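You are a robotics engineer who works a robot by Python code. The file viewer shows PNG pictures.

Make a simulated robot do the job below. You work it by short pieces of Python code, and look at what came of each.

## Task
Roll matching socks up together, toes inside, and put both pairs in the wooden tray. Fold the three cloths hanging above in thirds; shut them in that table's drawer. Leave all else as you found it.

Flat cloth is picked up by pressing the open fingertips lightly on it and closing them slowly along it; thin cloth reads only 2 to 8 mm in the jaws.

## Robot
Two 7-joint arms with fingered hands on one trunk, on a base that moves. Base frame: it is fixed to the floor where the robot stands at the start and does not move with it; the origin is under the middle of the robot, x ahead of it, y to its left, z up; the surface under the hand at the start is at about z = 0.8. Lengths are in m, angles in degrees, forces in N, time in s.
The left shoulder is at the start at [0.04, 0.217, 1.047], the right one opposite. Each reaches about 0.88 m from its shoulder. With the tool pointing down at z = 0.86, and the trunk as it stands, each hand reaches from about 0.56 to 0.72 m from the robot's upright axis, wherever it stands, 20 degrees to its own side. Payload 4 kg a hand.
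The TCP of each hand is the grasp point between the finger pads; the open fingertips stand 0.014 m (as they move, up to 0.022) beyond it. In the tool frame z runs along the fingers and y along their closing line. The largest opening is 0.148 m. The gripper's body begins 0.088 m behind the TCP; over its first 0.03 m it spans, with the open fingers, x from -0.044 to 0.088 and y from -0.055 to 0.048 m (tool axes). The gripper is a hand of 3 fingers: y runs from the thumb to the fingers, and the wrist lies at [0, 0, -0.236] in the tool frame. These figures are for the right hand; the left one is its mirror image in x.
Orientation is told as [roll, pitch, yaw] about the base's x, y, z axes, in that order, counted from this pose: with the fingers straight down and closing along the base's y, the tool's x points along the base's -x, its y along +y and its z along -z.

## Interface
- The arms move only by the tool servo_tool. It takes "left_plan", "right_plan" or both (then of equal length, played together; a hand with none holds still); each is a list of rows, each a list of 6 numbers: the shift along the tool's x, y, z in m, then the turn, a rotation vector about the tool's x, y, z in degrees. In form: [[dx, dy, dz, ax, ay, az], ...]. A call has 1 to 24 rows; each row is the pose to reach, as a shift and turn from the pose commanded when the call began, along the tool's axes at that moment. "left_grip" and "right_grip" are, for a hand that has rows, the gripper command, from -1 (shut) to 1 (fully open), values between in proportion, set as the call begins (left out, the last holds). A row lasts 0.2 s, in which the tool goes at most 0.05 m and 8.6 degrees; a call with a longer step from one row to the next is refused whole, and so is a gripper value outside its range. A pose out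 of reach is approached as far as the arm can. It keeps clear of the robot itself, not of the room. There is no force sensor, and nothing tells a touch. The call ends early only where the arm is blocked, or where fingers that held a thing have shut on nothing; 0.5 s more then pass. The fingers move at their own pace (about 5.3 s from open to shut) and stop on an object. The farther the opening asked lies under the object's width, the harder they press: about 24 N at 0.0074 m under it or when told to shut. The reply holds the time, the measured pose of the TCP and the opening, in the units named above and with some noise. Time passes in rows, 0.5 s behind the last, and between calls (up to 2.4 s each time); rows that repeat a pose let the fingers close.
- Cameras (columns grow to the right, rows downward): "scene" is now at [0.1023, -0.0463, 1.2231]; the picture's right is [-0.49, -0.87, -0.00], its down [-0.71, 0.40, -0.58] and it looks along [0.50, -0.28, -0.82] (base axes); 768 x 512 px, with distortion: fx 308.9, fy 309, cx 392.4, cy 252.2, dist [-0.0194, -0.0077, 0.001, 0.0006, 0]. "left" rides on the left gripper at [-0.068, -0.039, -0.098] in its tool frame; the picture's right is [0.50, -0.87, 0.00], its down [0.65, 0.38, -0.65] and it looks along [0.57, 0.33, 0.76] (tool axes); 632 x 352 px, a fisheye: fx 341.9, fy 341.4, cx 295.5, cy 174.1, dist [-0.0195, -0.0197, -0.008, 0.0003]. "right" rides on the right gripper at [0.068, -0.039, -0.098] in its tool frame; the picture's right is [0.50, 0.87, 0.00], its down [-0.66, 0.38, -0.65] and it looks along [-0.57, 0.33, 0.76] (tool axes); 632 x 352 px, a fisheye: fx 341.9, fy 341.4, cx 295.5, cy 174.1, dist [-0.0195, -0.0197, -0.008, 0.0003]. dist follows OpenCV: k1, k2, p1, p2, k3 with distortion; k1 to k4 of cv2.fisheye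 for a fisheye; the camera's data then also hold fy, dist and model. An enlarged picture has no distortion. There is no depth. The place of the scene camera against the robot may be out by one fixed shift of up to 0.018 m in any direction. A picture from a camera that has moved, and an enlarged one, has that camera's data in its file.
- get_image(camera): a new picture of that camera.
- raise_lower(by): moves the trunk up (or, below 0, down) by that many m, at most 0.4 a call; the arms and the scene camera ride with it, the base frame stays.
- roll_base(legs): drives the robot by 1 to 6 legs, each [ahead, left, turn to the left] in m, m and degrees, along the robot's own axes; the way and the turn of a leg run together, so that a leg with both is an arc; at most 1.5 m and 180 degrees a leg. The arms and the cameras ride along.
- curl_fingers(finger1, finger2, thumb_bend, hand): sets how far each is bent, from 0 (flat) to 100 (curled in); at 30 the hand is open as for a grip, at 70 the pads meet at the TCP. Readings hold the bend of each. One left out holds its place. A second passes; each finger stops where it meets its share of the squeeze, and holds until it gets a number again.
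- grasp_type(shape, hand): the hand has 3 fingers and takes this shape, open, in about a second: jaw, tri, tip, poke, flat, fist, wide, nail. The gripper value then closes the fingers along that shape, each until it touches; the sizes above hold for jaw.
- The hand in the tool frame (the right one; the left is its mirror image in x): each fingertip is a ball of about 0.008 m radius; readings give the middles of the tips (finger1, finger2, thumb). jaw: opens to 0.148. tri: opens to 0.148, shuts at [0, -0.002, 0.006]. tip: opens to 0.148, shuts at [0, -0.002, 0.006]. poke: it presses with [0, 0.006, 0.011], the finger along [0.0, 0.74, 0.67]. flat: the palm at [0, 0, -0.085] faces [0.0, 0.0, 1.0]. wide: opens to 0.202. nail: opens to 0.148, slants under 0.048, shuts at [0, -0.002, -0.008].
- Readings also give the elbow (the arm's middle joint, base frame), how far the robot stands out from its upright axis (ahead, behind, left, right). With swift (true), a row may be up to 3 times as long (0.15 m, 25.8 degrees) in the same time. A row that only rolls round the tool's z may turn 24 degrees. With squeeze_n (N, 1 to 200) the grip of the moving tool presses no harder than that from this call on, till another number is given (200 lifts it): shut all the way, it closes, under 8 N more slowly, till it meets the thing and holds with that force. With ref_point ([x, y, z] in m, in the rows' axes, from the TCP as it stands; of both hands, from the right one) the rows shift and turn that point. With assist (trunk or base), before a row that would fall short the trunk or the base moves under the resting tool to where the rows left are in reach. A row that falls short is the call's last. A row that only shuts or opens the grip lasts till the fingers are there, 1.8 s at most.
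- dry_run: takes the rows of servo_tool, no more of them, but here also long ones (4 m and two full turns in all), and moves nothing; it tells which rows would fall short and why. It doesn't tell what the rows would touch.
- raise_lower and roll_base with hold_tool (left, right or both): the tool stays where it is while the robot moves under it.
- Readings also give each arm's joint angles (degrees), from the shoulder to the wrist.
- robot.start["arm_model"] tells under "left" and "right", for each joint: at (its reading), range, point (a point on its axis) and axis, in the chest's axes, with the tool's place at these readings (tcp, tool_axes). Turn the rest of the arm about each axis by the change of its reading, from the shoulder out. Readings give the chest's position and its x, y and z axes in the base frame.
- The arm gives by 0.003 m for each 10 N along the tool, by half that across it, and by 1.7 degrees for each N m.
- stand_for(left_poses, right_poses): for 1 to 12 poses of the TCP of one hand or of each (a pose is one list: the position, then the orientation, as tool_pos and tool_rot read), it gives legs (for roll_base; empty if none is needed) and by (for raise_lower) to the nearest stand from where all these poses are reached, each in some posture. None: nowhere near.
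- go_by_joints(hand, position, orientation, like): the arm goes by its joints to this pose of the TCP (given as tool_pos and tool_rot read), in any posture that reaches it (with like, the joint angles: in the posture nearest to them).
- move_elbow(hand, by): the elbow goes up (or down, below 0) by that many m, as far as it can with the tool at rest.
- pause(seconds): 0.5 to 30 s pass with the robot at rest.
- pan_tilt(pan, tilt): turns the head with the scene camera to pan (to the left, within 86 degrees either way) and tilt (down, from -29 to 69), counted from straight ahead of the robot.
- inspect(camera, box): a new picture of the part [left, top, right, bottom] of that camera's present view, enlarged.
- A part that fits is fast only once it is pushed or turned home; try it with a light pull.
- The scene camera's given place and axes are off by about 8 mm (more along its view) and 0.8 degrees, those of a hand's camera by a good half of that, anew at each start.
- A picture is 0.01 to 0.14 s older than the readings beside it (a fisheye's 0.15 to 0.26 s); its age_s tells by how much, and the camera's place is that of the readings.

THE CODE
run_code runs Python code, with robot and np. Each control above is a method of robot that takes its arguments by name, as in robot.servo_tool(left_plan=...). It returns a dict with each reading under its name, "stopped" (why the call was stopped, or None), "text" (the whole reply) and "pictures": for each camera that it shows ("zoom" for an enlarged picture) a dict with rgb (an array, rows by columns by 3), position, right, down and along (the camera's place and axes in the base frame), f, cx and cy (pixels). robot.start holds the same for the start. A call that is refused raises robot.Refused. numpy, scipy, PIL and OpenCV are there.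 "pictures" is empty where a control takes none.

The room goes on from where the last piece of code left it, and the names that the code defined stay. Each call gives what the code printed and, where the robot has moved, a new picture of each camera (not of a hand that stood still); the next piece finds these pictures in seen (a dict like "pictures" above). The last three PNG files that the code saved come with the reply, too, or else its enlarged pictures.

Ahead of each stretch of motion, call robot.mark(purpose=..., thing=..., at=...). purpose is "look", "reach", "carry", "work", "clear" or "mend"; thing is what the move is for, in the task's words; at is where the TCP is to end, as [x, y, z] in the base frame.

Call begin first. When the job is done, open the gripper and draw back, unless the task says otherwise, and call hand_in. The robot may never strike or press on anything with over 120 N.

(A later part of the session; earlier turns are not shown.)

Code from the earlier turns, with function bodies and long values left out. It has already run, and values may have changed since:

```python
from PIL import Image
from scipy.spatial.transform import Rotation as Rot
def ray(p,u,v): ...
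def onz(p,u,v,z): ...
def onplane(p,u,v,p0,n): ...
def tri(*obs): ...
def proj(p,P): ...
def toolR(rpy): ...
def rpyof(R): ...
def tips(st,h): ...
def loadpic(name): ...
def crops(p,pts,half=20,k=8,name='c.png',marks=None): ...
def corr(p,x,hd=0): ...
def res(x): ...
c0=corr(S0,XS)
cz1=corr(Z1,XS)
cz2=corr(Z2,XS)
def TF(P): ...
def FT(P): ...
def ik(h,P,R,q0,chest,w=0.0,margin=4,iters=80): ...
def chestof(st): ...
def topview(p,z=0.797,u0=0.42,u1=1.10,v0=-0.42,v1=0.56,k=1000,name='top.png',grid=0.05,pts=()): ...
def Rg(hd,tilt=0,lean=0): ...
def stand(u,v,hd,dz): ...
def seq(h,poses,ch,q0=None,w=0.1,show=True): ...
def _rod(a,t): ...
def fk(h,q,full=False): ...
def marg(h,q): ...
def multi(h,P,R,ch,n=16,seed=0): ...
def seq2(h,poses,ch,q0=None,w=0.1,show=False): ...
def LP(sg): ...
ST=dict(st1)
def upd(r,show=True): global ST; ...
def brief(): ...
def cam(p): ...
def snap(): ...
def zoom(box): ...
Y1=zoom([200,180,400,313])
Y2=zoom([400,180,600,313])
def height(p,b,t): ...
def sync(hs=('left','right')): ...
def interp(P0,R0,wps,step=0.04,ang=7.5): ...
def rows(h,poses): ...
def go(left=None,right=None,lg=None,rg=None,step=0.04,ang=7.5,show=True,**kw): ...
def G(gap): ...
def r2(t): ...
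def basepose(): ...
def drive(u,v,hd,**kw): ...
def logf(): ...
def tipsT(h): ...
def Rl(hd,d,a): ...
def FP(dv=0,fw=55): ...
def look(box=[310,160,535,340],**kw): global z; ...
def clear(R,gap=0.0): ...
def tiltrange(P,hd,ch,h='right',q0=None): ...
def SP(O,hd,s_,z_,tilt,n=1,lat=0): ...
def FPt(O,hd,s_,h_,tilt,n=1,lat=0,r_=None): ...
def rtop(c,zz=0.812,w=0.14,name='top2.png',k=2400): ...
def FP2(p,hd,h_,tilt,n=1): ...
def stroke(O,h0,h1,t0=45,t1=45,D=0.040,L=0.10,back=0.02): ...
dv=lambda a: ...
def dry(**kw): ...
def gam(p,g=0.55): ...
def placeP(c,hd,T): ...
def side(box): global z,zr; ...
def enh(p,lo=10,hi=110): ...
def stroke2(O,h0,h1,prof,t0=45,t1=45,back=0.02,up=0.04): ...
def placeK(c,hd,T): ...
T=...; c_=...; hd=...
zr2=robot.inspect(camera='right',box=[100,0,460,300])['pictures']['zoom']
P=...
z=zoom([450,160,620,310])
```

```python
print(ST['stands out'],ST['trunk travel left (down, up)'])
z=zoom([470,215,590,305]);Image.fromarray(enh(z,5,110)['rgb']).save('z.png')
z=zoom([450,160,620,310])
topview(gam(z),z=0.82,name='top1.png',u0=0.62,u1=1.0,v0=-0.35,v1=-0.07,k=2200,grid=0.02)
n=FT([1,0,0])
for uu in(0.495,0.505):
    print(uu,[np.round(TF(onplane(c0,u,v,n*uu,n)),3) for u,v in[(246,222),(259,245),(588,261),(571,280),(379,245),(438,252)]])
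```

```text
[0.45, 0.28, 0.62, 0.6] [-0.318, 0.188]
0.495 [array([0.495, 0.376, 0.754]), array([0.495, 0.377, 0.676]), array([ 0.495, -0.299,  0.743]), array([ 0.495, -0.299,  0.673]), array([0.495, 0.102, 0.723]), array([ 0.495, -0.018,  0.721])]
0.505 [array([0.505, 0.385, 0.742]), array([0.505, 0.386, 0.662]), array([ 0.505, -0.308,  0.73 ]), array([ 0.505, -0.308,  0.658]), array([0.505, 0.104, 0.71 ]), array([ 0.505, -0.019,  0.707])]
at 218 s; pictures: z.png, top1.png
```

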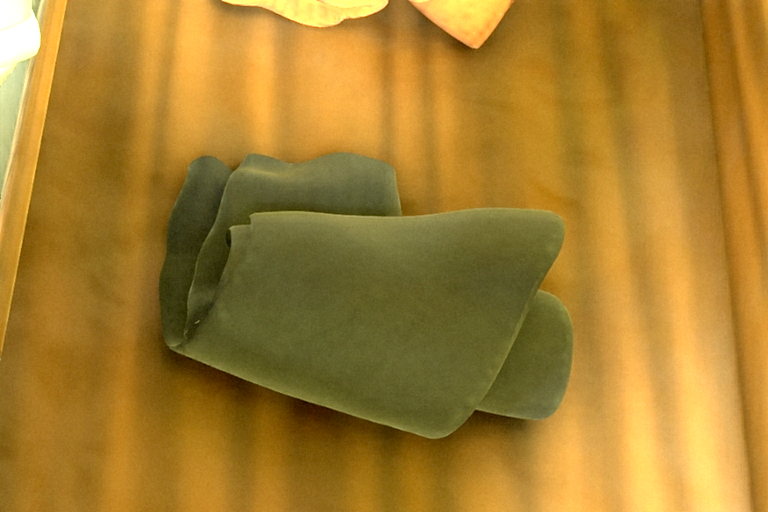

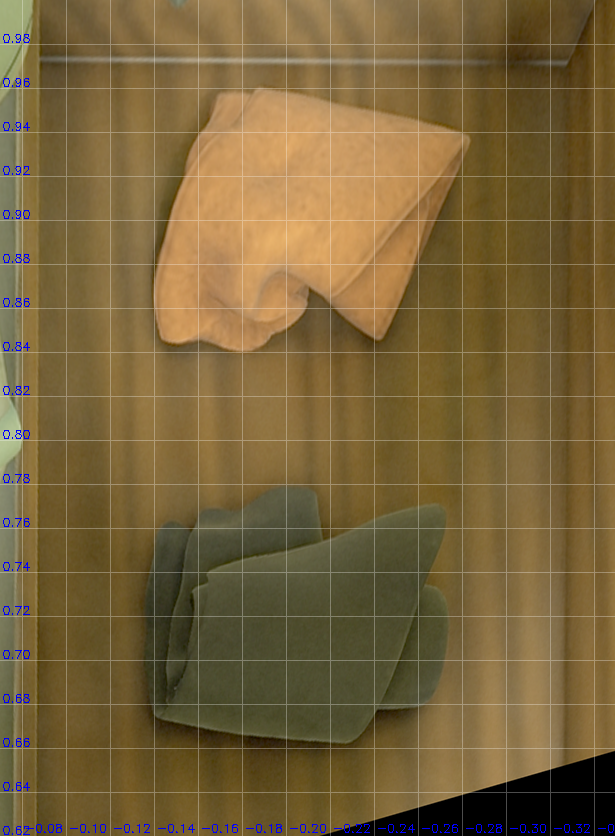

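```python
def path_ik(h,wps,ch,q0,P0=None,R0=None,w=0.15,show=False):
    """follow waypoints densely with the model; returns worst margin and last q"""
    q=np.array(q0,float)
    if P0 is None: p,r_=fk(h,q);P0=ch[1]@p+ch[0];R0=ch[1]@r_
    poses=interp(P0,R0,[(w_[0],w_[1]) for w_ in wps],0.06,15);worst=99;elz=9
    for P,R in poses:
        q,e,a,el=ik(h,P,R,q,ch,w=w,iters=22,margin=2)
        m=marg(h,q) if e<0.003 and a<1.5 else -(e*1000+a)
        worst=min(worst,m);elz=min(elz,el[2])
        if show: print('   ',np.round(TF(P),2),np.round(q).astype(int),round(m),np.round(TF(el),2))
    return round(worst),np.round(q).astype(int),round(elz,2)
O=np.array((0.668,-0.168))
prof=[(0.002,0.017,2),(0.012,0.028,1),(0.026,0.044,2),(0.048,0.058,2),(0.074,0.061,2),(0.10,0.056,2),(0.118,0.048,2)]
for T in (35,25):
  pre,mid,post=stroke2(O,-8,-4,prof,t0=T,t1=T)
  for st_ in[(0.2,-0.089,46),(0.17,0.06,0),(0.17,0.0,0),(0.15,0.0,15),(0.12,-0.1,20),(0.1,-0.1,35),(0.17,0.06,-10)]:
    print(T,st_,path_ik('right',pre+mid+post,stand(*st_,0.1),ST['right_joint angles']))
```

```text
35 (0.2, -0.089, 46) (-102, array([  89,   91, -100,  139, -162,  108,   67]), np.float64(1.14))
35 (0.17, 0.06, 0) (-35, array([  97,   43, -109,  101, -142,   72,   54]), np.float64(1.15))
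35 (0.17, 0.0, 0) (-21, array([  99,   34, -112,  100, -142,   73,   62]), np.float64(1.16))
35 (0.15, 0.0, 15) (-37, array([  98,   55, -110,  109, -149,   81,   60]), np.float64(1.15))
35 (0.12, -0.1, 20) (-9, array([ 101,   45, -115,  102, -146,   81,   69]), np.float64(1.16))
35 (0.1, -0.1, 35) (-25, array([  98,   68, -109,  110, -153,   89,   63]), np.float64(1.15))
35 (0.17, 0.06, -10) (-13, array([  97,   28, -110,   90, -136,   66,   51]), np.float64(1.15))
25 (0.2, -0.089, 46) (-88, array([  80,   91,  -86,  132, -152,  104,   60]), np.float64(1.14))
25 (0.17, 0.06, 0) (10, array([  97,   39, -106,   91, -128,   76,   40]), np.float64(1.13))
25 (0.17, 0.0, 0) (11, array([  98,   32, -109,   90, -128,   76,   47]), np.float64(1.15))
25 (0.15, 0.0, 15) (5, array([  98,   53, -106,  100, -135,   83,   48]), np.float64(1.13))
25 (0.12, -0.1, 20) (11, array([  99,   44, -110,   93, -132,   82,   55]), np.float64(1.15))
25 (0.1, -0.1, 35) (5, array([  97,   67, -104,  101, -140,   90,   52]), np.float64(1.13))
25 (0.17, 0.06, -10) (16, array([  96,   24, -107,   80, -122,   72,   35]), np.float64(1.14))
at 218 s; pictures: none, as the robot has not moved
```

```python
def Rc(h,th,beta):
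    """closing line in the u-z plane; th=0 down, 90 pointing at the wall, >90 upward, <0 wrist away from robot; beta: tool leans inward"""
    sg=1 if h=='right' else -1
    ax=FT([0,-1,0])
    return Rot.from_rotvec(ax*np.radians(th)).as_matrix()@Rg(180,0,sg*beta)
print(TF(Rc('right',135,30)[:,2]),TF(Rc('left',135,30)[:,2]),TF(Rc('right',135,30)[:,1]))
def towel_seq(h,vc,b1=35,far=0.78):
    sg=-1 if h=='right' else 1;v=vc+sg*0.10
    return [([0.68,v+sg*0.05,0.98],Rc(h,20,45)),([0.80,v,1.02],Rc(h,80,45)),([0.90,v,1.04],Rc(h,125,b1)),([0.95,v,1.10],Rc(h,132,b1)),([0.78,v,1.14],Rc(h,100,45)),([0.62,v,1.16],Rc(h,60,50)),
      ([0.58,v,1.03],Rc(h,30,45)),([far-0.26,v,0.93],Rc(h,5,35)),([far-0.19,v,0.89],Rc(h,-20,30)),([far-0.14,v,0.84],Rc(h,-35,25)),([far-0.1,v,0.89],Rc(h,-10,10)),([far-0.02,v,0.815],Rc(h,0,0)),([far-0.13,v,0.93],Rc(h,15,15)),([far-0.25,v,0.835],Rc(h,25,25))]
for st_ in[(0.17,0.05,0,0.03),(0.17,0.05,0,0.1),(0.19,0.05,0,0.1),(0.15,0.05,0,0.0)]:
    ch=stand(*st_)
    print(st_,[path_ik(h,towel_seq(h,0.058),ch,ST[h+'_joint angles']) for h in('left','right')])
ch=stand(0.17,0.05,0,0.03)
for h in('left','right'): print(h);path_ik(h,towel_seq(h,0.058),ch,ST[h+'_joint angles'],show=True)
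```

```text
[0.6124 0.5    0.6124] [ 0.6124 -0.5     0.6124] [ 0.7071  0.     -0.7071]
(0.17, 0.05, 0, 0.03) [(-103, array([  85,   52,  -98,  142, -153,   78,   78]), np.float64(0.91)), (-112, array([  86,   49, -100,  142, -155,   79,   81]), np.float64(0.9))]
(0.17, 0.05, 0, 0.1) [(-29, array([ 55,  51, -80, 142,  64, -85, -68]), np.float64(0.96)), (-26, array([ 55,  49, -81, 142,  64, -87, -66]), np.float64(0.95))]
(0.19, 0.05, 0, 0.1) [(-60, array([ 55,  52, -83, 142,  62, -87, -64]), np.float64(0.94)), (-57, array([ 56,  49, -84, 142,  61, -89, -61]), np.float64(0.93))]
(0.15, 0.05, 0, 0.0) [(-41, array([  90,   52,  -96,  142, -143,   76,   75]), np.float64(0.91)), (-44, array([  91,   49,  -97,  142, -145,   77,   78]), np.float64(0.9))]
left
    [0.54 0.35 0.94] [ 113   68  -98  124 -105  107  -18] 20 [0.36 0.6  1.14]
    [0.58 0.31 0.95] [106  66 -92 118 -98  98 -10] 26 [0.38 0.59 1.13]
    [0.61 0.28 0.96] [101  63 -87 113 -92  88  -1] 31 [0.39 0.58 1.11]
    [0.65 0.24 0.97] [ 95  61 -82 110 -88  78   9] 34 [0.41 0.57 1.1 ]
    [0.68 0.21 0.98] [ 89  58 -78 108 -86  66  19] 36 [0.42 0.56 1.08]
    [0.71 0.2  0.99] [ 87  58 -77 111 -94  54  21] 33 [0.43 0.56 1.07]
    [0.74 0.18 1.  ] [  84   57  -77  112 -104   42   24] 32 [0.43 0.56 1.06]
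    [0.77 0.17 1.01] [  80   54  -75  111 -119   31   28] 33 [0.44 0.55 1.04]
    [0.8  0.16 1.02] [  70   50  -67  108 -132   23   28] 32 [0.45 0.53 1.  ]
    [0.82 0.16 1.02] [  59   44  -55  103 -140   19   20] 24 [0.46 0.5  0.95]
    [0.85 0.16 1.03] [  53   38  -48   96 -137   10    6] 27 [0.46 0.47 0.91]
    [0.88 0.16 1.04] [  55   34  -52   86 -126   -7   -5] 38 [0.48 0.45 0.91]
    [0.9  0.16 1.04] [  61   31  -63   73 -120  -30   -2] 44 [0.5  0.43 0.93]
    [0.92 0.16 1.07] [  69   28  -71   63 -117  -38    4] 47 [0.52 0.42 0.97]
    [0.95 0.16 1.1 ] [  76   23  -78   50 -115  -47   13] 46 [0.54 0.39 1.  ]
    [0.89 0.16 1.11] [  74   37  -73   80 -104  -23   -8] 60 [0.51 0.46 1.  ]
    [0.84 0.16 1.13] [ 82  46 -80  99 -56 -15 -46] 45 [0.48 0.51 1.04]
    [0.78 0.16 1.14] [101  53 -99 112 -26 -18 -56] 32 [0.44 0.54 1.12]
    [0.73 0.16 1.15] [ 122   56 -116  122   -1  -18  -61] 22 [0.41 0.56 1.18]
    [0.67 0.16 1.15] [ 142   55 -131  128   20  -11  -65] 16 [0.36 0.56 1.24]
    [0.62 0.16 1.16] [ 163   49 -145  131   29    2  -61] -38 [0.3  0.53 1.31]
    [0.61 0.16 1.12] [ 164   47 -145  134   21    4  -48] -78 [0.3  0.52 1.32]
    [0.59 0.16 1.07] [ 162   44 -145  136   10    6  -33] -98 [0.31 0.51 1.33]
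    [0.58 0.16 1.03] [ 158   43 -145  137   -3    8  -16] -102 [0.33 0.51 1.33]
    [0.55 0.16 0.98] [ 154   39 -145  139  -20   11    6] -103 [0.36 0.48 1.33]
    [0.52 0.16 0.93] [ 144   38 -145  138  -48   18   37] -58 [0.4  0.48 1.31]
    [0.56 0.16 0.91] [ 126   42 -134  121  -56   46   34] 13 [0.45 0.5  1.23]
    [0.59 0.16 0.89] [ 111   39 -122  103  -58   69   26] 25 [0.49 0.48 1.17]
    [0.62 0.16 0.86] [ 102   34 -115   88  -63   84   19] 32 [0.52 0.45 1.13]
    [0.64 0.16 0.84] [  95   27 -112   71  -68  100    9] 35 [0.54 0.41 1.09]
    [0.66 0.16 0.86] [ 100   27 -109   78  -79   96   17] 38 [0.54 0.41 1.13]
    [0.68 0.16 0.89] [ 105   26 -108   84  -89   94   25] 39 [0.54 0.41 1.16]
    [0.72 0.16 0.85] [ 101   22 -109   77  -97   93   24] 38 [0.55 0.38 1.13]
    [0.76 0.16 0.82] [  97   17 -110   69 -104   91   23] 37 [0.56 0.35 1.11]
    [0.72 0.16 0.85] [ 100   26 -105   89 -108   87   35] 42 [0.54 0.4  1.13]
    [0.69 0.16 0.89] [ 103   34 -101  104 -111   85   44] 40 [0.52 0.45 1.14]
    [0.65 0.16 0.93] [ 105   40  -96  117 -113   83   52] 27 [0.49 0.48 1.15]
    [0.61 0.16 0.9 ] [ 101   45  -96  130 -122   78   63] 14 [0.48 0.51 1.13]
    [0.57 0.16 0.87] [  94   49  -97  141 -136   77   72] 3 [0.47 0.52 1.09]
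    [0.53 0.16 0.84] [  85   52  -98  142 -153   78   78] -70 [0.45 0.54 1.05]
right
    [ 0.57 -0.22  0.9 ] [ 105   64  -97  128 -115  100   87] 16 [ 0.39 -0.48  1.12]
    [ 0.59 -0.2   0.92] [ 103   64  -93  127 -113   92   79] 17 [ 0.39 -0.48  1.12]
    [ 0.61 -0.17  0.93] [ 100   64  -89  125 -109   84   69] 19 [ 0.39 -0.48  1.11]
    [ 0.63 -0.14  0.95] [  97   63  -85  121 -104   75   56] 23 [ 0.4  -0.47  1.1 ]
    [ 0.66 -0.12  0.96] [ 93  61 -82 116 -96  68  41] 28 [ 0.41 -0.47  1.09]
    [ 0.68 -0.09  0.98] [ 89  57 -78 108 -87  65  22] 36 [ 0.43 -0.45  1.08]
    [ 0.71 -0.08  0.99] [ 88  56 -78 111 -95  54  24] 33 [ 0.43 -0.45  1.08]
    [ 0.74 -0.07  1.  ] [  85   55  -77  113 -107   42   27] 31 [ 0.44 -0.45  1.06]
    [ 0.77 -0.05  1.01] [  79   53  -75  112 -122   32   32] 32 [ 0.45 -0.44  1.04]
    [ 0.8  -0.04  1.02] [  70   48  -67  108 -136   25   30] 28 [ 0.46 -0.42  1.  ]
    [ 0.82 -0.04  1.02] [  59   42  -54  103 -143   21   21] 21 [ 0.46 -0.39  0.94]
    [ 0.85 -0.04  1.03] [  52   35  -46   97 -139   12    6] 25 [ 0.46 -0.36  0.91]
    [ 0.88 -0.04  1.04] [  54   32  -50   87 -128   -5   -6] 36 [ 0.48 -0.34  0.9 ]
    [ 0.9  -0.04  1.04] [  60   29  -61   73 -121  -28   -4] 43 [ 0.5  -0.32  0.93]
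    [ 0.92 -0.04  1.07] [  68   27  -70   63 -117  -37    2] 47 [ 0.52 -0.3   0.96]
    [ 0.95 -0.04  1.1 ] [  75   22  -77   50 -115  -47   11] 45 [ 0.55 -0.27  1.  ]
    [ 0.89 -0.04  1.11] [  73   35  -71   80 -103  -22  -11] 58 [ 0.51 -0.35  1.  ]
    [ 0.84 -0.04  1.13] [ 82  45 -81  99 -52 -17 -49] 45 [ 0.48 -0.4   1.05]
    [ 0.78 -0.04  1.14] [101  52 -99 113 -23 -20 -58] 31 [ 0.45 -0.43  1.12]
    [ 0.73 -0.04  1.15] [ 120   55 -114  122    2  -20  -63] 22 [ 0.41 -0.45  1.18]
    [ 0.67 -0.04  1.15] [ 139   55 -127  128   25  -14  -68] 16 [ 0.37 -0.45  1.24]
    [ 0.62 -0.04  1.16] [ 160   49 -145  131   39   -1  -70] -9 [ 0.31 -0.43  1.31]
    [ 0.61 -0.04  1.12] [ 162   46 -145  134   39    1  -64] -56 [ 0.31 -0.41  1.32]
    [ 0.59 -0.04  1.07] [ 161   43 -145  136   30    4  -51] -85 [ 0.32 -0.4   1.33]
    [ 0.58 -0.04  1.03] [ 157   40 -145  137   19    6  -36] -98 [ 0.34 -0.39  1.34]
    [ 0.55 -0.04  0.98] [ 155   35 -145  139    6    8  -17] -112 [ 0.36 -0.36  1.35]
    [ 0.52 -0.04  0.93] [ 148   31 -145  139   -9   11    4] -104 [ 0.4  -0.33  1.34]
    [ 0.56 -0.04  0.91] [ 133   34 -145  121  -36   37   22] -4 [ 0.45 -0.35  1.27]
    [ 0.59 -0.04  0.89] [ 117   34 -132  103  -46   62   21] 15 [ 0.5  -0.35  1.21]
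    [ 0.62 -0.04  0.86] [ 106   31 -122   88  -55   79   18] 25 [ 0.52 -0.33  1.15]
    [ 0.64 -0.04  0.84] [  96   25 -117   71  -63   97    9] 30 [ 0.55 -0.3   1.1 ]
    [ 0.66 -0.04  0.86] [ 101   25 -112   78  -75   93   18] 35 [ 0.54 -0.3   1.14]
    [ 0.68 -0.04  0.89] [ 106   25 -110   84  -86   91   26] 37 [ 0.54 -0.29  1.16]
    [ 0.72 -0.04  0.85] [ 102   20 -110   77  -95   91   25] 37 [ 0.55 -0.26  1.14]
    [ 0.76 -0.04  0.82] [  97   15 -111   68 -102   90   24] 36 [ 0.56 -0.23  1.11]
    [ 0.72 -0.04  0.85] [ 101   24 -106   88 -106   86   36] 41 [ 0.55 -0.29  1.14]
    [ 0.69 -0.04  0.89] [ 103   32 -102  104 -110   83   46] 40 [ 0.52 -0.33  1.15]
    [ 0.65 -0.04  0.93] [ 106   38  -97  116 -112   82   54] 28 [ 0.5  -0.37  1.16]
    [ 0.61 -0.04  0.9 ] [ 101   43  -97  129 -122   77   65] 15 [ 0.49 -0.39  1.13]
    [ 0.57 -0.04  0.87] [  95   46  -98  141 -137   76   75] 3 [ 0.48 -0.41  1.1 ]
    [ 0.53 -0.04  0.84] [  86   49 -100  142 -155   79   81] -68 [ 0.47 -0.42  1.06]
at 218 s; pictures: none, as the robot has not moved
```

```python
def towel_seq(h,vc,b1=35,far=0.78,bm=72):
    sg=-1 if h=='right' else 1;v=vc+sg*0.10
    return [([0.66,v+sg*0.05,0.98],Rc(h,15,55)),([0.76,v,1.02],Rc(h,80,bm)),([0.84,v,1.03],Rc(h,130,55)),([0.91,v,1.04],Rc(h,135,b1)),([0.95,v,1.10],Rc(h,135,b1)),([0.85,v,1.13],Rc(h,128,55)),([0.74,v,1.15],Rc(h,90,bm)),([0.62,v,1.15],Rc(h,40,bm)),
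      ([0.58,v,1.03],Rc(h,15,60)),([far-0.26,v,0.93],Rc(h,0,45)),([far-0.19,v,0.89],Rc(h,-20,35)),([far-0.14,v,0.84],Rc(h,-35,25)),([far-0.1,v,0.89],Rc(h,-10,10)),([far-0.02,v,0.815],Rc(h,0,0)),([far-0.13,v,0.93],Rc(h,5,20)),([far-0.25,v,0.835],Rc(h,12,35))]
for st_ in[(0.17,0.05,0,0.03),(0.17,0.05,0,0.1),(0.19,0.05,0,0.1),(0.15,0.05,0,0.0)]:
    ch=stand(*st_)
    print(st_,[path_ik(h,towel_seq(h,0.058),ch,ST[h+'_joint angles']) for h in('left','right')])
ch=stand(0.17,0.05,0,0.06)
for h in('right',): print(h);path_ik(h,towel_seq(h,0.058),ch,ST[h+'_joint angles'],show=True)
```

```text
(0.17, 0.05, 0, 0.03) [(4, array([  77,   58,  -88,  140, -123,   63,   63]), np.float64(0.85)), (4, array([  77,   56,  -88,  140, -125,   63,   65]), np.float64(0.85))]
(0.17, 0.05, 0, 0.1) [(8, array([  66,   57,  -89,  135, -133,   58,   62]), np.float64(0.9)), (7, array([  66,   55,  -90,  135, -135,   58,   64]), np.float64(0.9))]
(0.19, 0.05, 0, 0.1) [(5, array([  65,   58,  -90,  139, -137,   59,   65]), np.float64(0.89)), (5, array([  65,   56,  -90,  139, -139,   60,   67]), np.float64(0.89))]
(0.15, 0.05, 0, 0.0) [(8, array([  82,   57,  -86,  136, -116,   64,   59]), np.float64(0.85)), (7, array([  82,   55,  -86,  137, -118,   64,   62]), np.float64(0.85))]
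right
    [ 0.56 -0.23  0.92] [ 104   65  -97  128 -115   99   88] 16 [ 0.38 -0.48  1.15]
    [ 0.58 -0.2   0.93] [ 100   67  -92  128 -112   91   81] 16 [ 0.38 -0.49  1.14]
    [ 0.59 -0.18  0.94] [  97   67  -89  127 -108   82   73] 17 [ 0.37 -0.49  1.13]
    [ 0.61 -0.16  0.95] [  92   67  -85  124 -102   73   62] 20 [ 0.37 -0.49  1.12]
    [ 0.63 -0.14  0.96] [ 88  66 -82 120 -94  65  48] 24 [ 0.38 -0.49  1.11]
    [ 0.64 -0.11  0.97] [ 83  64 -78 114 -84  61  31] 30 [ 0.39 -0.48  1.09]
    [ 0.66 -0.09  0.98] [ 79  60 -74 107 -74  61  12] 37 [ 0.41 -0.46  1.08]
    [ 0.68 -0.08  0.99] [ 75  59 -71 107 -74  53   2] 37 [ 0.42 -0.46  1.06]
    [ 0.7  -0.07  1.  ] [ 71  57 -67 105 -72  48 -10] 39 [ 0.42 -0.46  1.05]
    [ 0.72 -0.06  1.  ] [ 65  54 -62 102 -68  44 -25] 42 [ 0.43 -0.44  1.02]
    [ 0.74 -0.05  1.01] [ 60  49 -55  98 -64  44 -44] 46 [ 0.44 -0.43  1.  ]
    [ 0.76 -0.04  1.02] [ 56  43 -49  91 -61  48 -65] 53 [ 0.45 -0.4   0.97]
    [ 0.78 -0.04  1.02] [ 52  40 -43  89 -61  44 -77] 55 [ 0.45 -0.38  0.95]
    [ 0.8  -0.04  1.02] [ 48  35 -37  86 -60  43 -93] 58 [ 0.45 -0.36  0.92]
    [ 0.82 -0.04  1.03] [  45   28  -29   80  -60   46 -112] 51 [ 0.46 -0.32  0.89]
    [ 0.84 -0.04  1.03] [  44   20  -21   71  -61   54 -133] 39 [ 0.47 -0.28  0.88]
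    [ 0.87 -0.04  1.04] [  44   11  -13   64  -62   53 -142] 30 [ 0.48 -0.23  0.87]
    [ 0.91 -0.04  1.04] [  47    2   -3   53  -62   55 -155] 17 [ 0.49 -0.18  0.88]
    [ 0.93 -0.04  1.07] [  53    2   -1   48  -64   56 -154] 18 [ 0.52 -0.17  0.91]
    [ 0.95 -0.04  1.1 ] [  59    1    1   41  -66   57 -155] 17 [ 0.53 -0.17  0.95]
    [ 0.9  -0.04  1.12] [  53   10  -10   63  -73   51 -128] 33 [ 0.51 -0.22  0.91]
    [ 0.85 -0.04  1.13] [  52   19  -17   76  -77   51 -110] 42 [ 0.5  -0.28  0.92]
    [ 0.81 -0.04  1.14] [ 53  28 -23  87 -80  49 -84] 51 [ 0.49 -0.32  0.93]
    [ 0.78 -0.04  1.14] [ 57  35 -28  93 -82  52 -65] 51 [ 0.48 -0.36  0.96]
    [ 0.74 -0.04  1.15] [ 61  40 -32  97 -80  57 -50] 47 [ 0.47 -0.38  0.99]
    [ 0.71 -0.04  1.15] [ 62  44 -35 104 -82  56 -32] 40 [ 0.46 -0.41  1.  ]
    [ 0.68 -0.04  1.15] [ 64  48 -37 109 -82  57 -15] 35 [ 0.45 -0.42  1.02]
    [ 0.65 -0.04  1.15] [ 67  51 -39 114 -81  58  -1] 30 [ 0.44 -0.44  1.03]
    [ 0.62 -0.04  1.15] [ 69  53 -40 117 -79  60  13] 27 [ 0.43 -0.45  1.05]
    [ 0.61 -0.04  1.11] [ 68  56 -44 121 -81  60  21] 23 [ 0.42 -0.46  1.05]
    [ 0.59 -0.04  1.07] [ 67  58 -48 124 -84  61  28] 20 [ 0.41 -0.46  1.05]
    [ 0.58 -0.04  1.03] [ 67  59 -52 126 -86  62  35] 18 [ 0.41 -0.46  1.04]
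    [ 0.55 -0.04  0.98] [ 68  59 -58 130 -92  66  43] 14 [ 0.41 -0.46  1.04]
    [ 0.52 -0.04  0.93] [ 68  58 -65 134 -99  70  51] 10 [ 0.41 -0.46  1.04]
    [ 0.56 -0.04  0.91] [ 72  51 -70 120 -94  79  44] 24 [ 0.45 -0.43  1.04]
    [ 0.59 -0.04  0.89] [ 76  44 -77 103 -91  90  35] 41 [ 0.48 -0.4   1.05]
    [ 0.62 -0.04  0.86] [ 79  36 -83  88 -89  98  25] 56 [ 0.51 -0.36  1.05]
    [ 0.64 -0.04  0.84] [ 81  27 -91  70 -89 109  12] 50 [ 0.54 -0.31  1.06]
    [ 0.66 -0.04  0.86] [ 88  27 -94  77 -95 104  20] 50 [ 0.54 -0.31  1.1 ]
    [ 0.68 -0.04  0.89] [  95   26  -96   84 -102  100   26] 49 [ 0.55 -0.3   1.13]
    [ 0.72 -0.04  0.85] [  93   21 -101   77 -107   96   25] 44 [ 0.56 -0.27  1.12]
    [ 0.76 -0.04  0.82] [  91   16 -104   67 -111   92   23] 39 [ 0.57 -0.23  1.11]
    [ 0.72 -0.04  0.85] [  94   25 -100   84 -110   90   32] 47 [ 0.55 -0.29  1.12]
    [ 0.69 -0.04  0.89] [  95   32  -96   98 -108   87   39] 46 [ 0.53 -0.33  1.14]
    [ 0.65 -0.04  0.93] [  96   39  -91  109 -106   84   44] 35 [ 0.51 -0.37  1.14]
    [ 0.61 -0.04  0.9 ] [  90   45  -90  121 -111   76   52] 23 [ 0.48 -0.4   1.11]
    [ 0.57 -0.04  0.87] [  82   51  -89  131 -119   68   60] 13 [ 0.46 -0.43  1.08]
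    [ 0.53 -0.04  0.84] [  73   56  -89  138 -130   61   65] 6 [ 0.43 -0.45  1.04]
at 218 s; pictures: none, as the robot has not moved
```

```python
robot.mark(purpose='reach',thing='black sock roll',at=list(FT([0.65,-0.165,0.87])))
drive(0.16,0.05,0)
upd(robot.pan_tilt(pan=0,tilt=42),False)
print(ST['stands out'])
```

```text
t 220.7 stopped None base [0.158 0.048] -0.5 chest z 1.1467
  left [0.5049 0.3762 1.0011] [0.2, 0.0, 5.2] gap 0.0439 [58.0, 59.0, 58.0] q [ 119   71 -105  131 -112  115  -26] el [0.34 0.6  1.21]
  right [ 0.5389 -0.2527  0.9496] [0.0, -0.2, -13.5] gap 0.1003 [57.0, 57.0, 31.0] q [ 106   64 -102  127 -117  107   94] el [ 0.38 -0.48  1.19]
[0.45, 0.28, 0.62, 0.6]
at 222 s; pictures: scene, right, left
```

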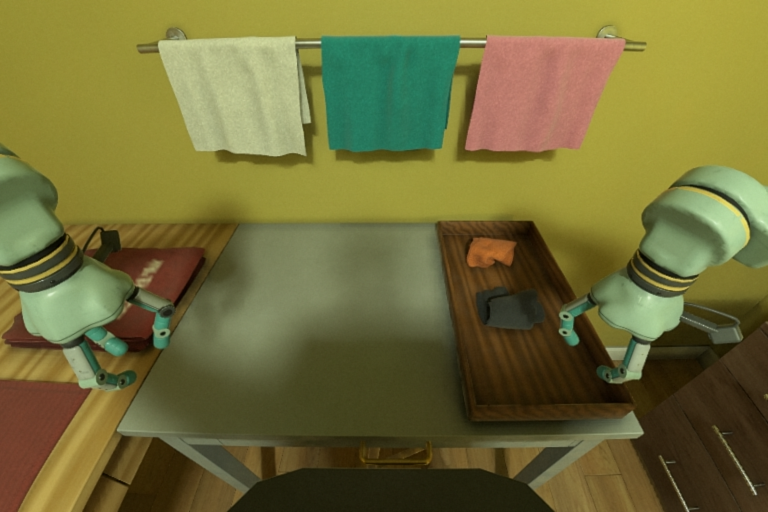

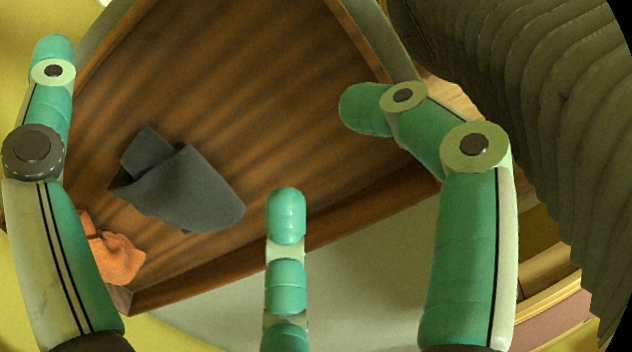

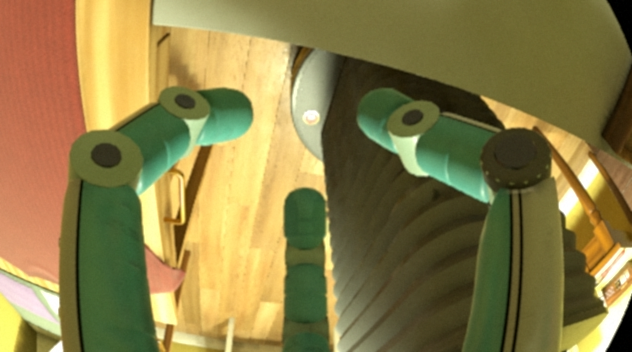

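```python
W1=zoom([140,20,330,170]);W2=zoom([300,20,490,170]);W3=zoom([455,20,645,170])
for w,n_ in((W1,'w1'),(W2,'w2'),(W3,'w3')): Image.fromarray(w['rgb']).save(n_+'.png')
z=zoom([450,220,590,345]);print([np.round(TF(onz(cam(robot.get_image(camera='scene')['pictures']['scene']),u,v,0.818)),3) for u,v in[(485,326),(530,330)]])
O=np.array((0.668,-0.168))
prof=[(0.002,0.017,2),(0.012,0.028,1),(0.026,0.044,2),(0.048,0.058,2),(0.074,0.061,2),(0.10,0.056,2),(0.118,0.048,2)]
pre,mid,post=stroke2(O,-8,-4,prof,t0=25,t1=28)
pre=[FP2(O-dv(-8)*0.035,-14,0.095,18,3),FP2(O-dv(-8)*0.022,-8,0.05,25,2),FP2(O-dv(-8)*0.02,-8,0.017,25,2)]
t=dry(right=pre+mid+post)
```

```text
[array([ 0.671, -0.146,  0.818]), array([ 0.66 , -0.235,  0.818])]
['every row is in reach']
at 222 s; pictures: scene, w1.png, w2.png, w3.png
```

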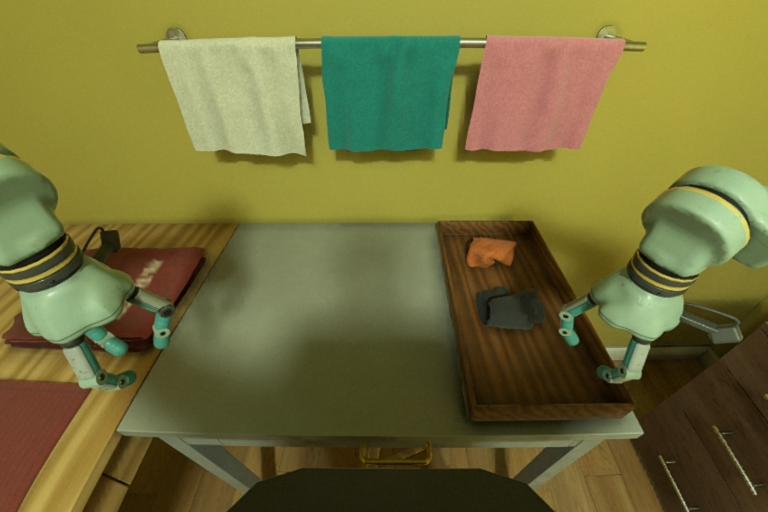

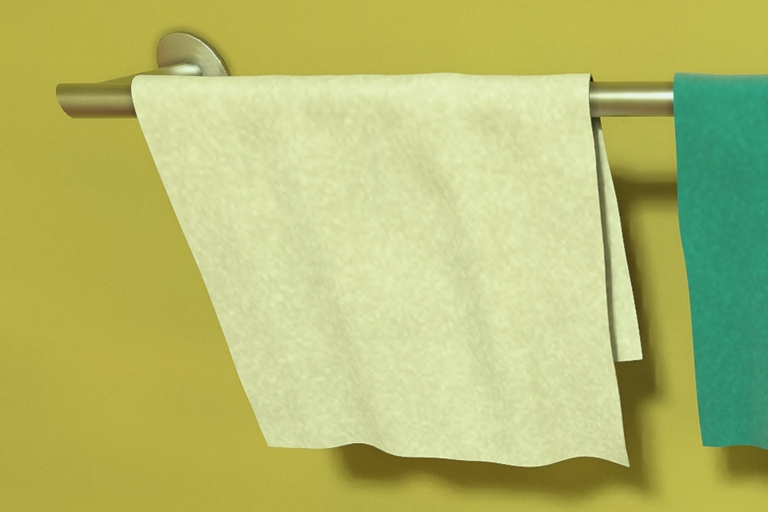

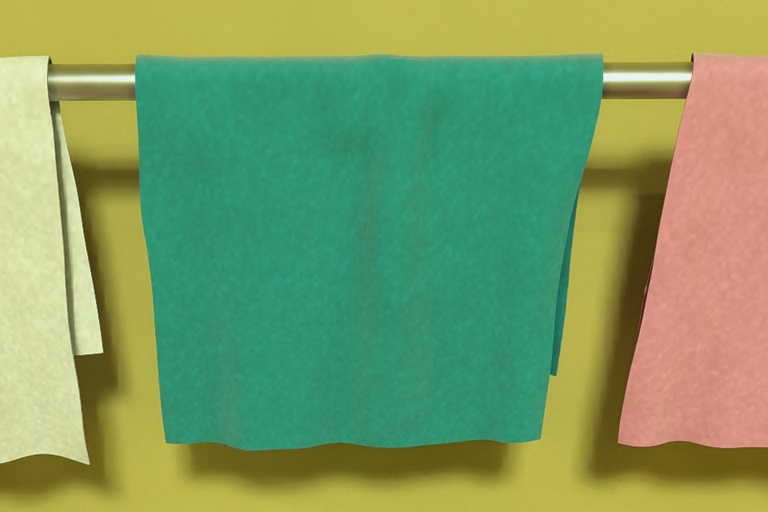

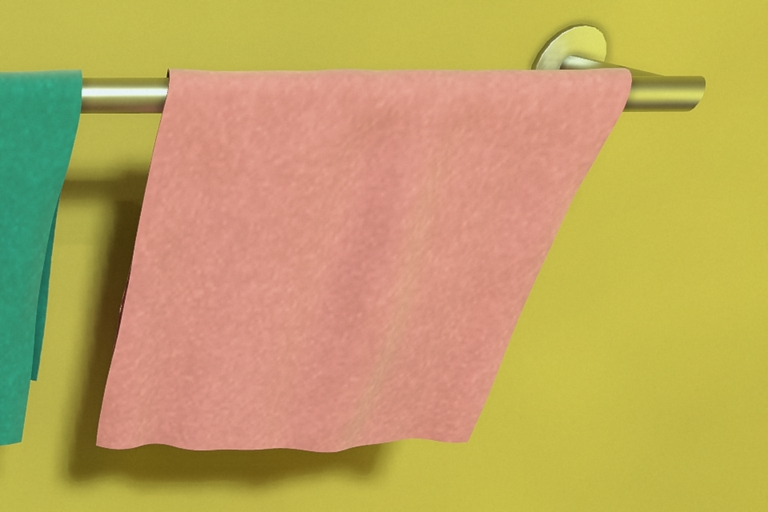

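```python
c=snap();topview(gam(c,0.8),z=0.80,name='top0.png')
print('corners',[np.round(TF(onz(c,u,v,0.80)),3) for u,v in[(116,431),(644,432),(238,224)]])
z=zoom([450,220,590,345]);topview(gam(z),z=0.82,name='top1.png',u0=0.62,u1=1.0,v0=-0.35,v1=-0.07,k=2000,grid=0.02)
topview(gam(robot.get_image(camera='right')['pictures']['right']),z=0.82,name='top2.png',u0=0.62,u1=1.0,v0=-0.35,v1=-0.07,k=2000,grid=0.02)
for h in('left','right'): print(proj(c,tips(ST,h)))
```

```text
corners [array([0.477, 0.503, 0.8  ]), array([ 0.472, -0.368,  0.8  ]), array([1.053, 0.508, 0.8  ])]
[[115.864  346.964 ]
 [123.5823 374.9701]
 [156.7473 340.2086]]
[[602.1785 370.2102]
 [570.2844 338.2538]
 [638.9957 324.1973]]
at 222 s; pictures: top0.png, top1.png, top2.png
```

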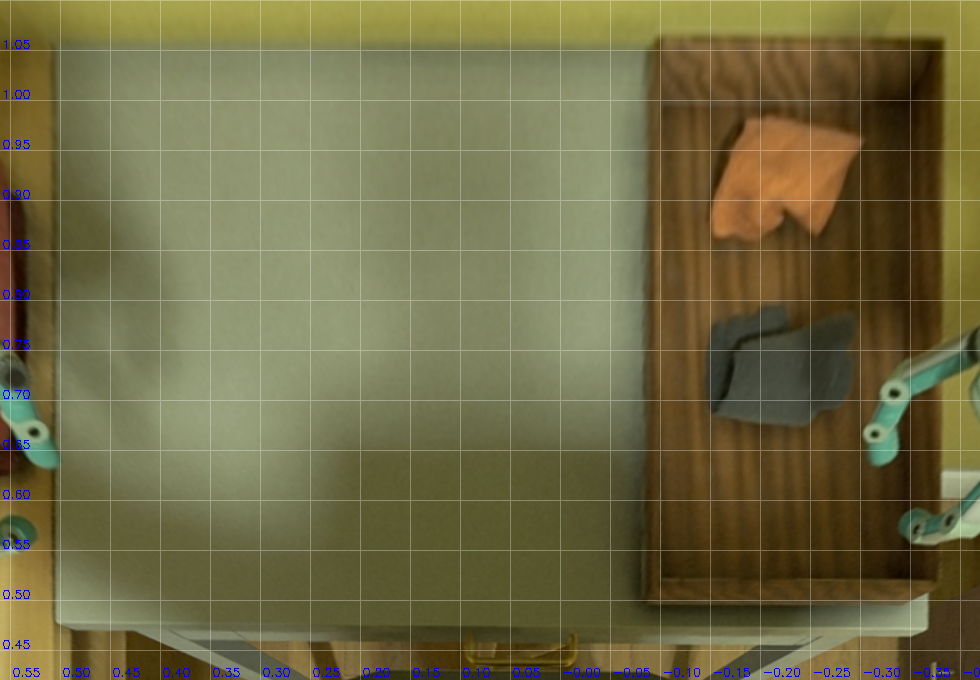

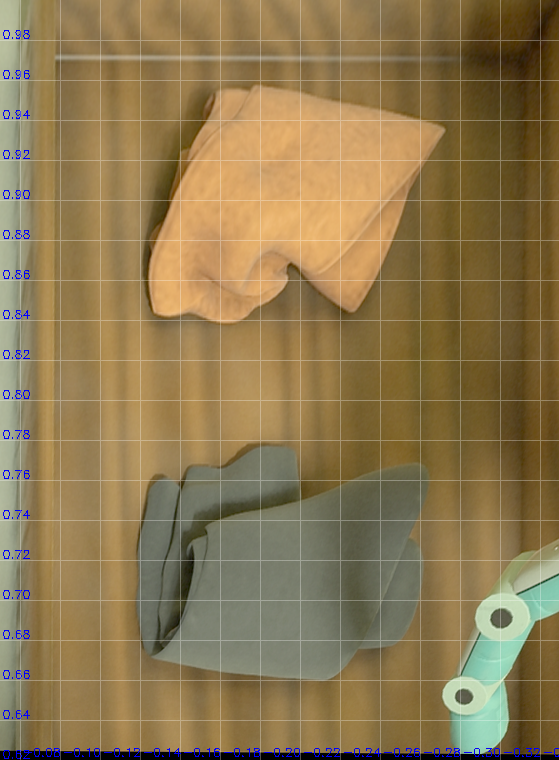

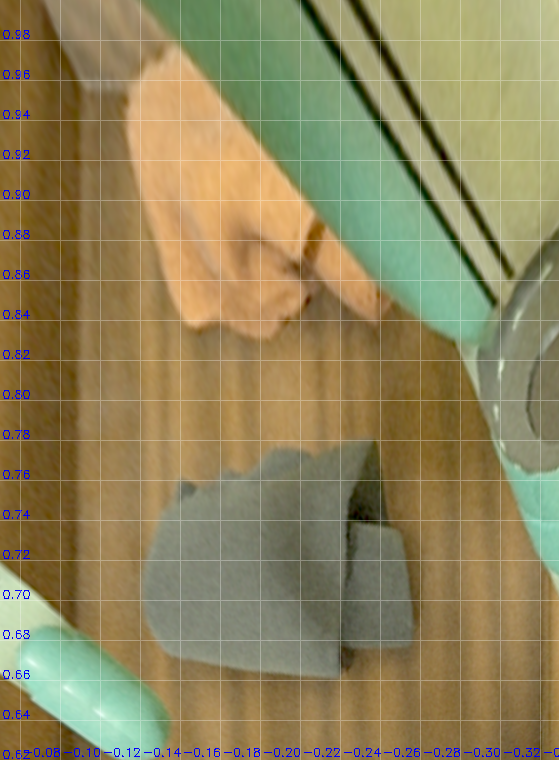

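```python
O=np.array((0.666,-0.193))
pre,mid,post=stroke2(O,-7,-2,prof,t0=25,t1=28)
pre=[FP2(O-dv(-7)*0.035,-14,0.095,18,3),FP2(O-dv(-7)*0.022,-7,0.05,25,2),FP2(O-dv(-7)*0.02,-7,0.017,25,2)]
assert 'every row' in dry(right=pre+mid+post)
robot.mark(purpose='work',thing='black sock roll',at=list(FT(mid[-1][0])))
go(right=pre+mid+post)
z=zoom([430,200,600,345]);Image.fromarray(gam(z)['rgb']).save('z.png')
```

```text
['every row is in reach']
t 229.7 stopped None base [0.158 0.048] -0.5 chest z 1.1446
  left [0.5053 0.3773 1.0006] [0.2, 0.0, 5.2] gap 0.0439 [58.0, 59.0, 58.0] q [ 120   71 -105  131 -112  115  -26] el [0.34 0.6  1.21]
  right [ 0.8    -0.2022  0.9086] [-28.0, 0.0, 50.9] gap 0.1003 [57.0, 57.0, 31.0] q [  99   41 -109   94 -129   72   42] el [ 0.49 -0.39  1.18]
  err {'right': array([-0.0001,  0.0006,  0.0003])}
at 230 s; pictures: scene, right, z.png
```

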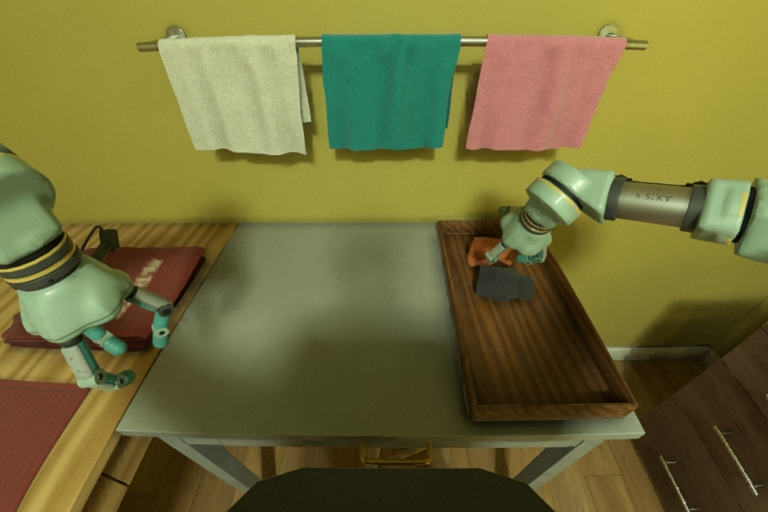

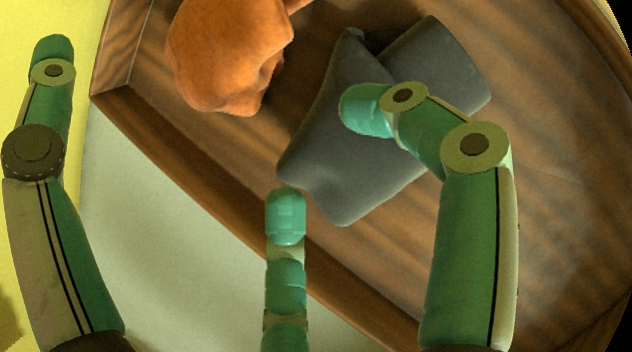

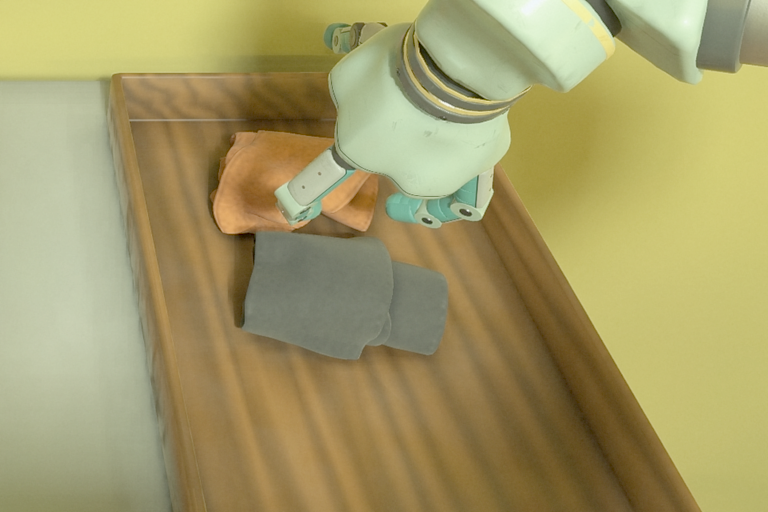

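```python
for nm,obs in [('w bl',[(cz1,146,415),(Y1,162,432),(W1,268,446)]),('w br',[(cz1,478,438),(Y1,485,457),(W1,629,467)]),('w back',[(cz1,502,345),(Y1,509,365),(W1,642,359)]),('w tr',[(cz1,488,126),(Y1,497,160),(W1,591,74)]),
  ('g bl',[(cz1,549,421),(Y1,554,439),(W2,166,443)]),('g br',[(cz2,124,422),(Y2,119,443),(W2,541,439)]),('g back',[(cz2,136,368),(Y2,131,390),(W2,557,376)]),('g tl',[(cz1,553,126),(Y1,560,160),(W2,137,55)]),('g tr',[(cz2,151,127),(Y2,146,163),(W2,602,54)]),
  ('p bl',[(cz2,197,428),(Y2,190,447),(W3,97,445)]),('p br',[(cz2,557,427),(Y2,539,450),(W3,468,441)]),('p tl',[(cz2,223,126),(Y2,215,163),(W3,170,69)]),('railL',[(cz1,66,142),(Y1,86,173),(W1,64,101)]),('railR',[(cz2,672,143),(Y2,650,182),(W3,700,93)])]:
    x,e=tri(*obs);print(nm,TF(x),e)
def JP(h,p,th,beta,n=1):
    """pose that puts the middle of the two shut fingertips at p"""
    R=Rc(h,th,beta);return (list(np.array(p)-TF(R@np.array([0,0.004,0.006]))),R,n)
def approach(h,v,zh,u0=0.94):
    sg=-1 if h=='right' else 1
    return [JP(h,[0.72,v+sg*0.06,0.98],25,50,4),JP(h,[0.78,v+sg*0.02,1.01],80,68,4),JP(h,[0.85,v,zh-0.035],118,55,4),JP(h,[0.90,v,zh-0.025],120,40,3)]
PL=approach('left',0.158,1.08);PR=approach('right',-0.04,1.08)
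t=dry(left=PL+[JP('left',[0.96,0.158,1.10],120,38)],right=PR+[JP('right',[0.96,-0.04,1.10],120,38)])
for h,P in(('left',PL),('right',PR)):
    print(h);path_ik(h,P+[JP(h,[0.96,P[-1][0][1],1.10],120,38)],chestof(ST),ST[h+'_joint angles'],w=0.05,show=True)
```

```text
w bl [0.9352 0.4638 1.0822] [0.0007, 0.0011, 0.0019]
w br [0.9199 0.2235 1.0726] [0.0006, 0.0014, 0.0019]
w back [0.9481 0.21   1.1319] [0.0009, 0.0012, 0.002]
w tr [0.9457 0.2102 1.281 ] [0.0015, 0.0007, 0.0021]
g bl [0.9292 0.1755 1.0827] [0.0008, 0.0018, 0.0024]
g br [ 0.9122 -0.059   1.0899] [0.0014, 0.0018, 0.0021]
g back [ 0.9249 -0.0671  1.1239] [0.0012, 0.0017, 0.0018]
g tl [0.9429 0.1656 1.2814] [0.002, 0.0013, 0.0032]
g tr [ 0.9275 -0.072   1.282 ] [0.0014, 0.0014, 0.0019]
p bl [ 0.9195 -0.1089  1.0844] [0.0016, 0.002, 0.0022]
p br [ 0.9062 -0.3403  1.0911] [0.0016, 0.0017, 0.0015]
p tl [ 0.9198 -0.1162  1.283 ] [0.0016, 0.0019, 0.002]
railL [0.9545 0.5046 1.2697] [0.0013, 0.0004, 0.0016]
railR [ 0.9167 -0.3933  1.2721] [0.0012, 0.0016, 0.0011]
['every row is in reach']
left
    [0.55 0.35 1.  ] [ 112   69 -100  122 -104  103  -20] 22 [0.35 0.6  1.2 ]
    [0.59 0.32 1.  ] [105  67 -95 115 -97  91 -14] 29 [0.37 0.59 1.18]
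    [0.63 0.29 0.99] [ 97  64 -91 108 -89  79  -8] 36 [0.39 0.58 1.17]
    [0.68 0.25 0.99] [ 89  61 -86 102 -82  67  -4] 42 [0.41 0.57 1.14]
    [0.72 0.22 0.99] [ 82  57 -82  97 -75  55   0] 47 [0.43 0.56 1.12]
    [0.74 0.21 0.99] [ 75  57 -76  98 -71  47 -12] 46 [0.42 0.56 1.1 ]
    [0.75 0.2  1.  ] [ 68  55 -69  96 -65  42 -30] 48 [0.42 0.55 1.07]
    [0.76 0.19 1.01] [ 60  52 -60  92 -59  42 -52] 52 [0.43 0.54 1.03]
    [0.78 0.18 1.01] [ 54  46 -51  85 -54  48 -75] 59 [0.44 0.51 1.  ]
    [0.8  0.18 1.03] [ 51  41 -45  83 -54  43 -87] 61 [0.44 0.49 0.98]
    [0.82 0.17 1.04] [  47   35  -38   80  -54   42 -102] 58 [0.45 0.46 0.95]
    [0.85 0.16 1.05] [  46   27  -30   73  -55   45 -120] 50 [0.46 0.42 0.93]
    [0.87 0.16 1.05] [  45   23  -26   72  -55   39 -121] 46 [0.46 0.4  0.92]
    [0.89 0.16 1.06] [  44   17  -21   69  -55   34 -125] 40 [0.47 0.36 0.91]
    [0.92 0.16 1.08] [  50   15  -20   61  -56   36 -126] 38 [0.49 0.35 0.94]
    [0.95 0.17 1.1 ] [  56   12  -19   51  -56   40 -129] 35 [0.52 0.33 0.97]
right
    [ 0.78 -0.18  0.93] [  97   47 -103   97 -118   65   36] 44 [ 0.47 -0.41  1.17]
    [ 0.76 -0.15  0.95] [  93   51  -96   98 -105   59   27] 46 [ 0.45 -0.43  1.16]
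    [ 0.74 -0.13  0.97] [ 88  54 -89  98 -90  55  15] 46 [ 0.44 -0.44  1.14]
    [ 0.72 -0.1   0.99] [ 82  55 -82  97 -76  54   2] 47 [ 0.43 -0.45  1.12]
    [ 0.74 -0.09  0.99] [ 76  55 -77  98 -72  45 -10] 46 [ 0.43 -0.45  1.1 ]
    [ 0.75 -0.09  1.  ] [ 68  53 -69  96 -67  41 -28] 48 [ 0.43 -0.44  1.07]
    [ 0.76 -0.08  1.01] [ 60  49 -60  92 -60  41 -50] 52 [ 0.43 -0.43  1.03]
    [ 0.78 -0.07  1.01] [ 54  43 -51  85 -56  47 -74] 59 [ 0.44 -0.4   1.  ]
    [ 0.8  -0.06  1.03] [ 51  39 -45  83 -56  42 -85] 61 [ 0.44 -0.38  0.97]
    [ 0.82 -0.05  1.04] [  48   33  -38   79  -56   41 -101] 56 [ 0.45 -0.35  0.95]
    [ 0.85 -0.04  1.05] [  46   25  -30   73  -56   45 -119] 48 [ 0.46 -0.31  0.93]
    [ 0.87 -0.04  1.05] [  45   20  -26   71  -56   39 -121] 43 [ 0.46 -0.28  0.92]
    [ 0.89 -0.04  1.06] [  44   14  -21   68  -56   34 -125] 37 [ 0.47 -0.25  0.91]
    [ 0.92 -0.05  1.08] [  50   12  -20   60  -57   36 -126] 35 [ 0.49 -0.23  0.94]
    [ 0.95 -0.05  1.1 ] [  57   10  -18   50  -57   40 -130] 33 [ 0.52 -0.22  0.97]
at 230 s; pictures: scene
```

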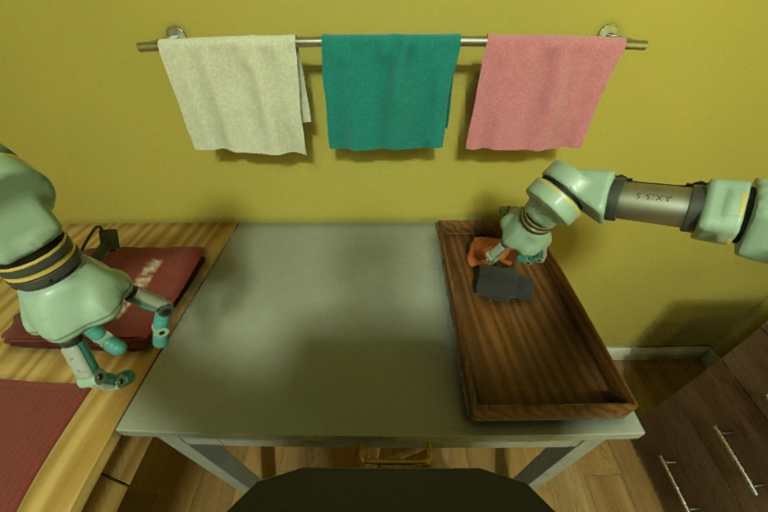

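```python
robot.mark(purpose='reach',thing='green cloth',at=list(FT([0.95,-0.04,1.10])))
upd(robot.raise_lower(by=0.05),False);sync()
upd(robot.curl_fingers(finger1=69,finger2=69,thumb_bend=34,hand='right'),False)
upd(robot.curl_fingers(finger1=69,finger2=69,thumb_bend=34,hand='left'),False)
def approach(h,v,zh):
    sg=-1 if h=='right' else 1
    return [JP(h,[0.73,v+sg*0.06,1.01],35,48,7),JP(h,[0.79,v+sg*0.02,1.03],85,62,4),JP(h,[0.85,v,zh-0.03],112,55,3),JP(h,[0.89,v,zh-0.025],118,42,3)]
PL=approach('left',0.158,1.08);PR=approach('right',-0.04,1.08)
assert 'every row' in dry(left=PL,right=PR)
go(left=PL[:2],right=PR[:2])
print(ST['left_fingertips'],ST['right_fingertips'])
```

```text
['every row is in reach']
t 237.8 stopped None base [0.158 0.048] -0.5 chest z 1.1962
  left [0.7873 0.1838 1.0358] [-87.9, 4.4, -9.0] gap 0.069 [69.0, 69.0, 35.0] q [ 47  45 -47  88 -55  39 -79] el [0.42 0.51 1.03]
  right [ 0.7866 -0.0659  1.0349] [-87.8, -4.3, 114.9] gap 0.068 [69.0, 69.0, 36.0] q [ 48  42 -48  88 -58  37 -76] el [ 0.42 -0.4   1.02]
  err {'left': array([-0.0002,  0.0005,  0.0016]), 'right': array([-0.0009, -0.0006,  0.0007])}
[[-0.0096, 0.0049, 0.0063], [0.0078, 0.0058, 0.0059], [0.0002, -0.079, 0.006]] [[0.009, 0.0043, 0.0058], [-0.009, 0.0047, 0.0063], [0.0007, -0.0782, 0.0055]]
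at 238 s; pictures: scene, right, left
```

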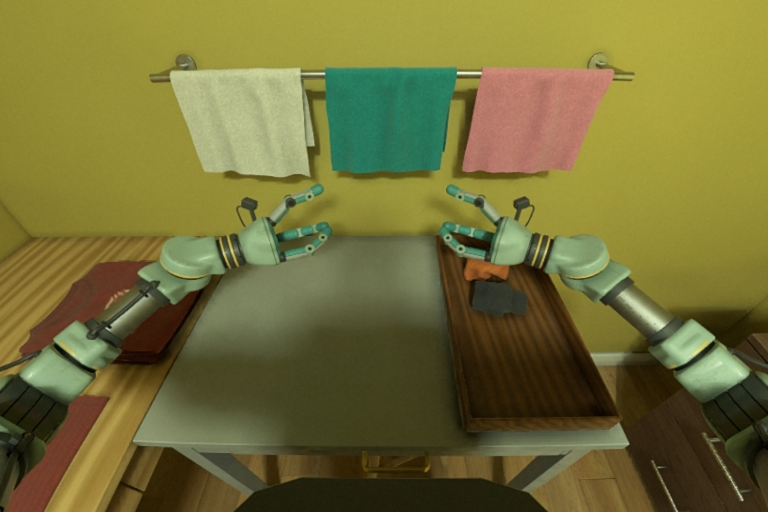

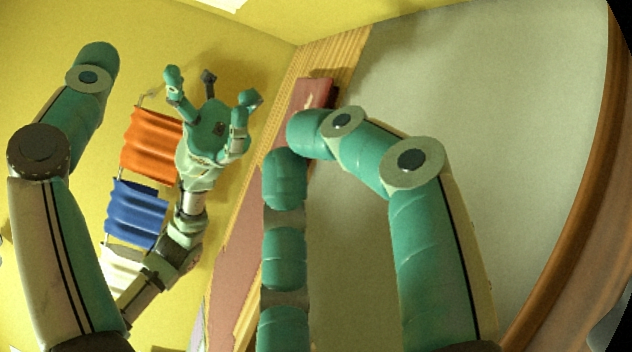

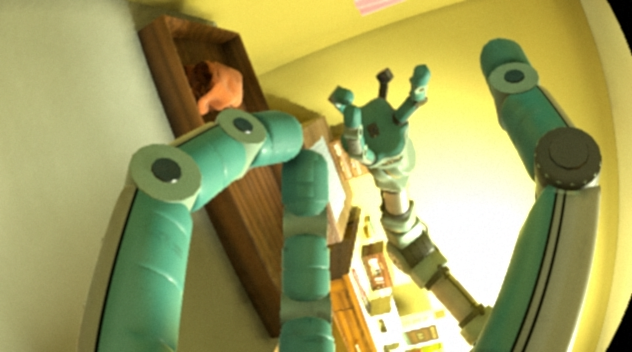

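```python
robot.mark(purpose='look',thing='the three cloths hanging above',at=ST['right_tool_pos'])
upd(robot.pan_tilt(pan=86,tilt=20),False)
```

```text
at 240 s; pictures: scene
```

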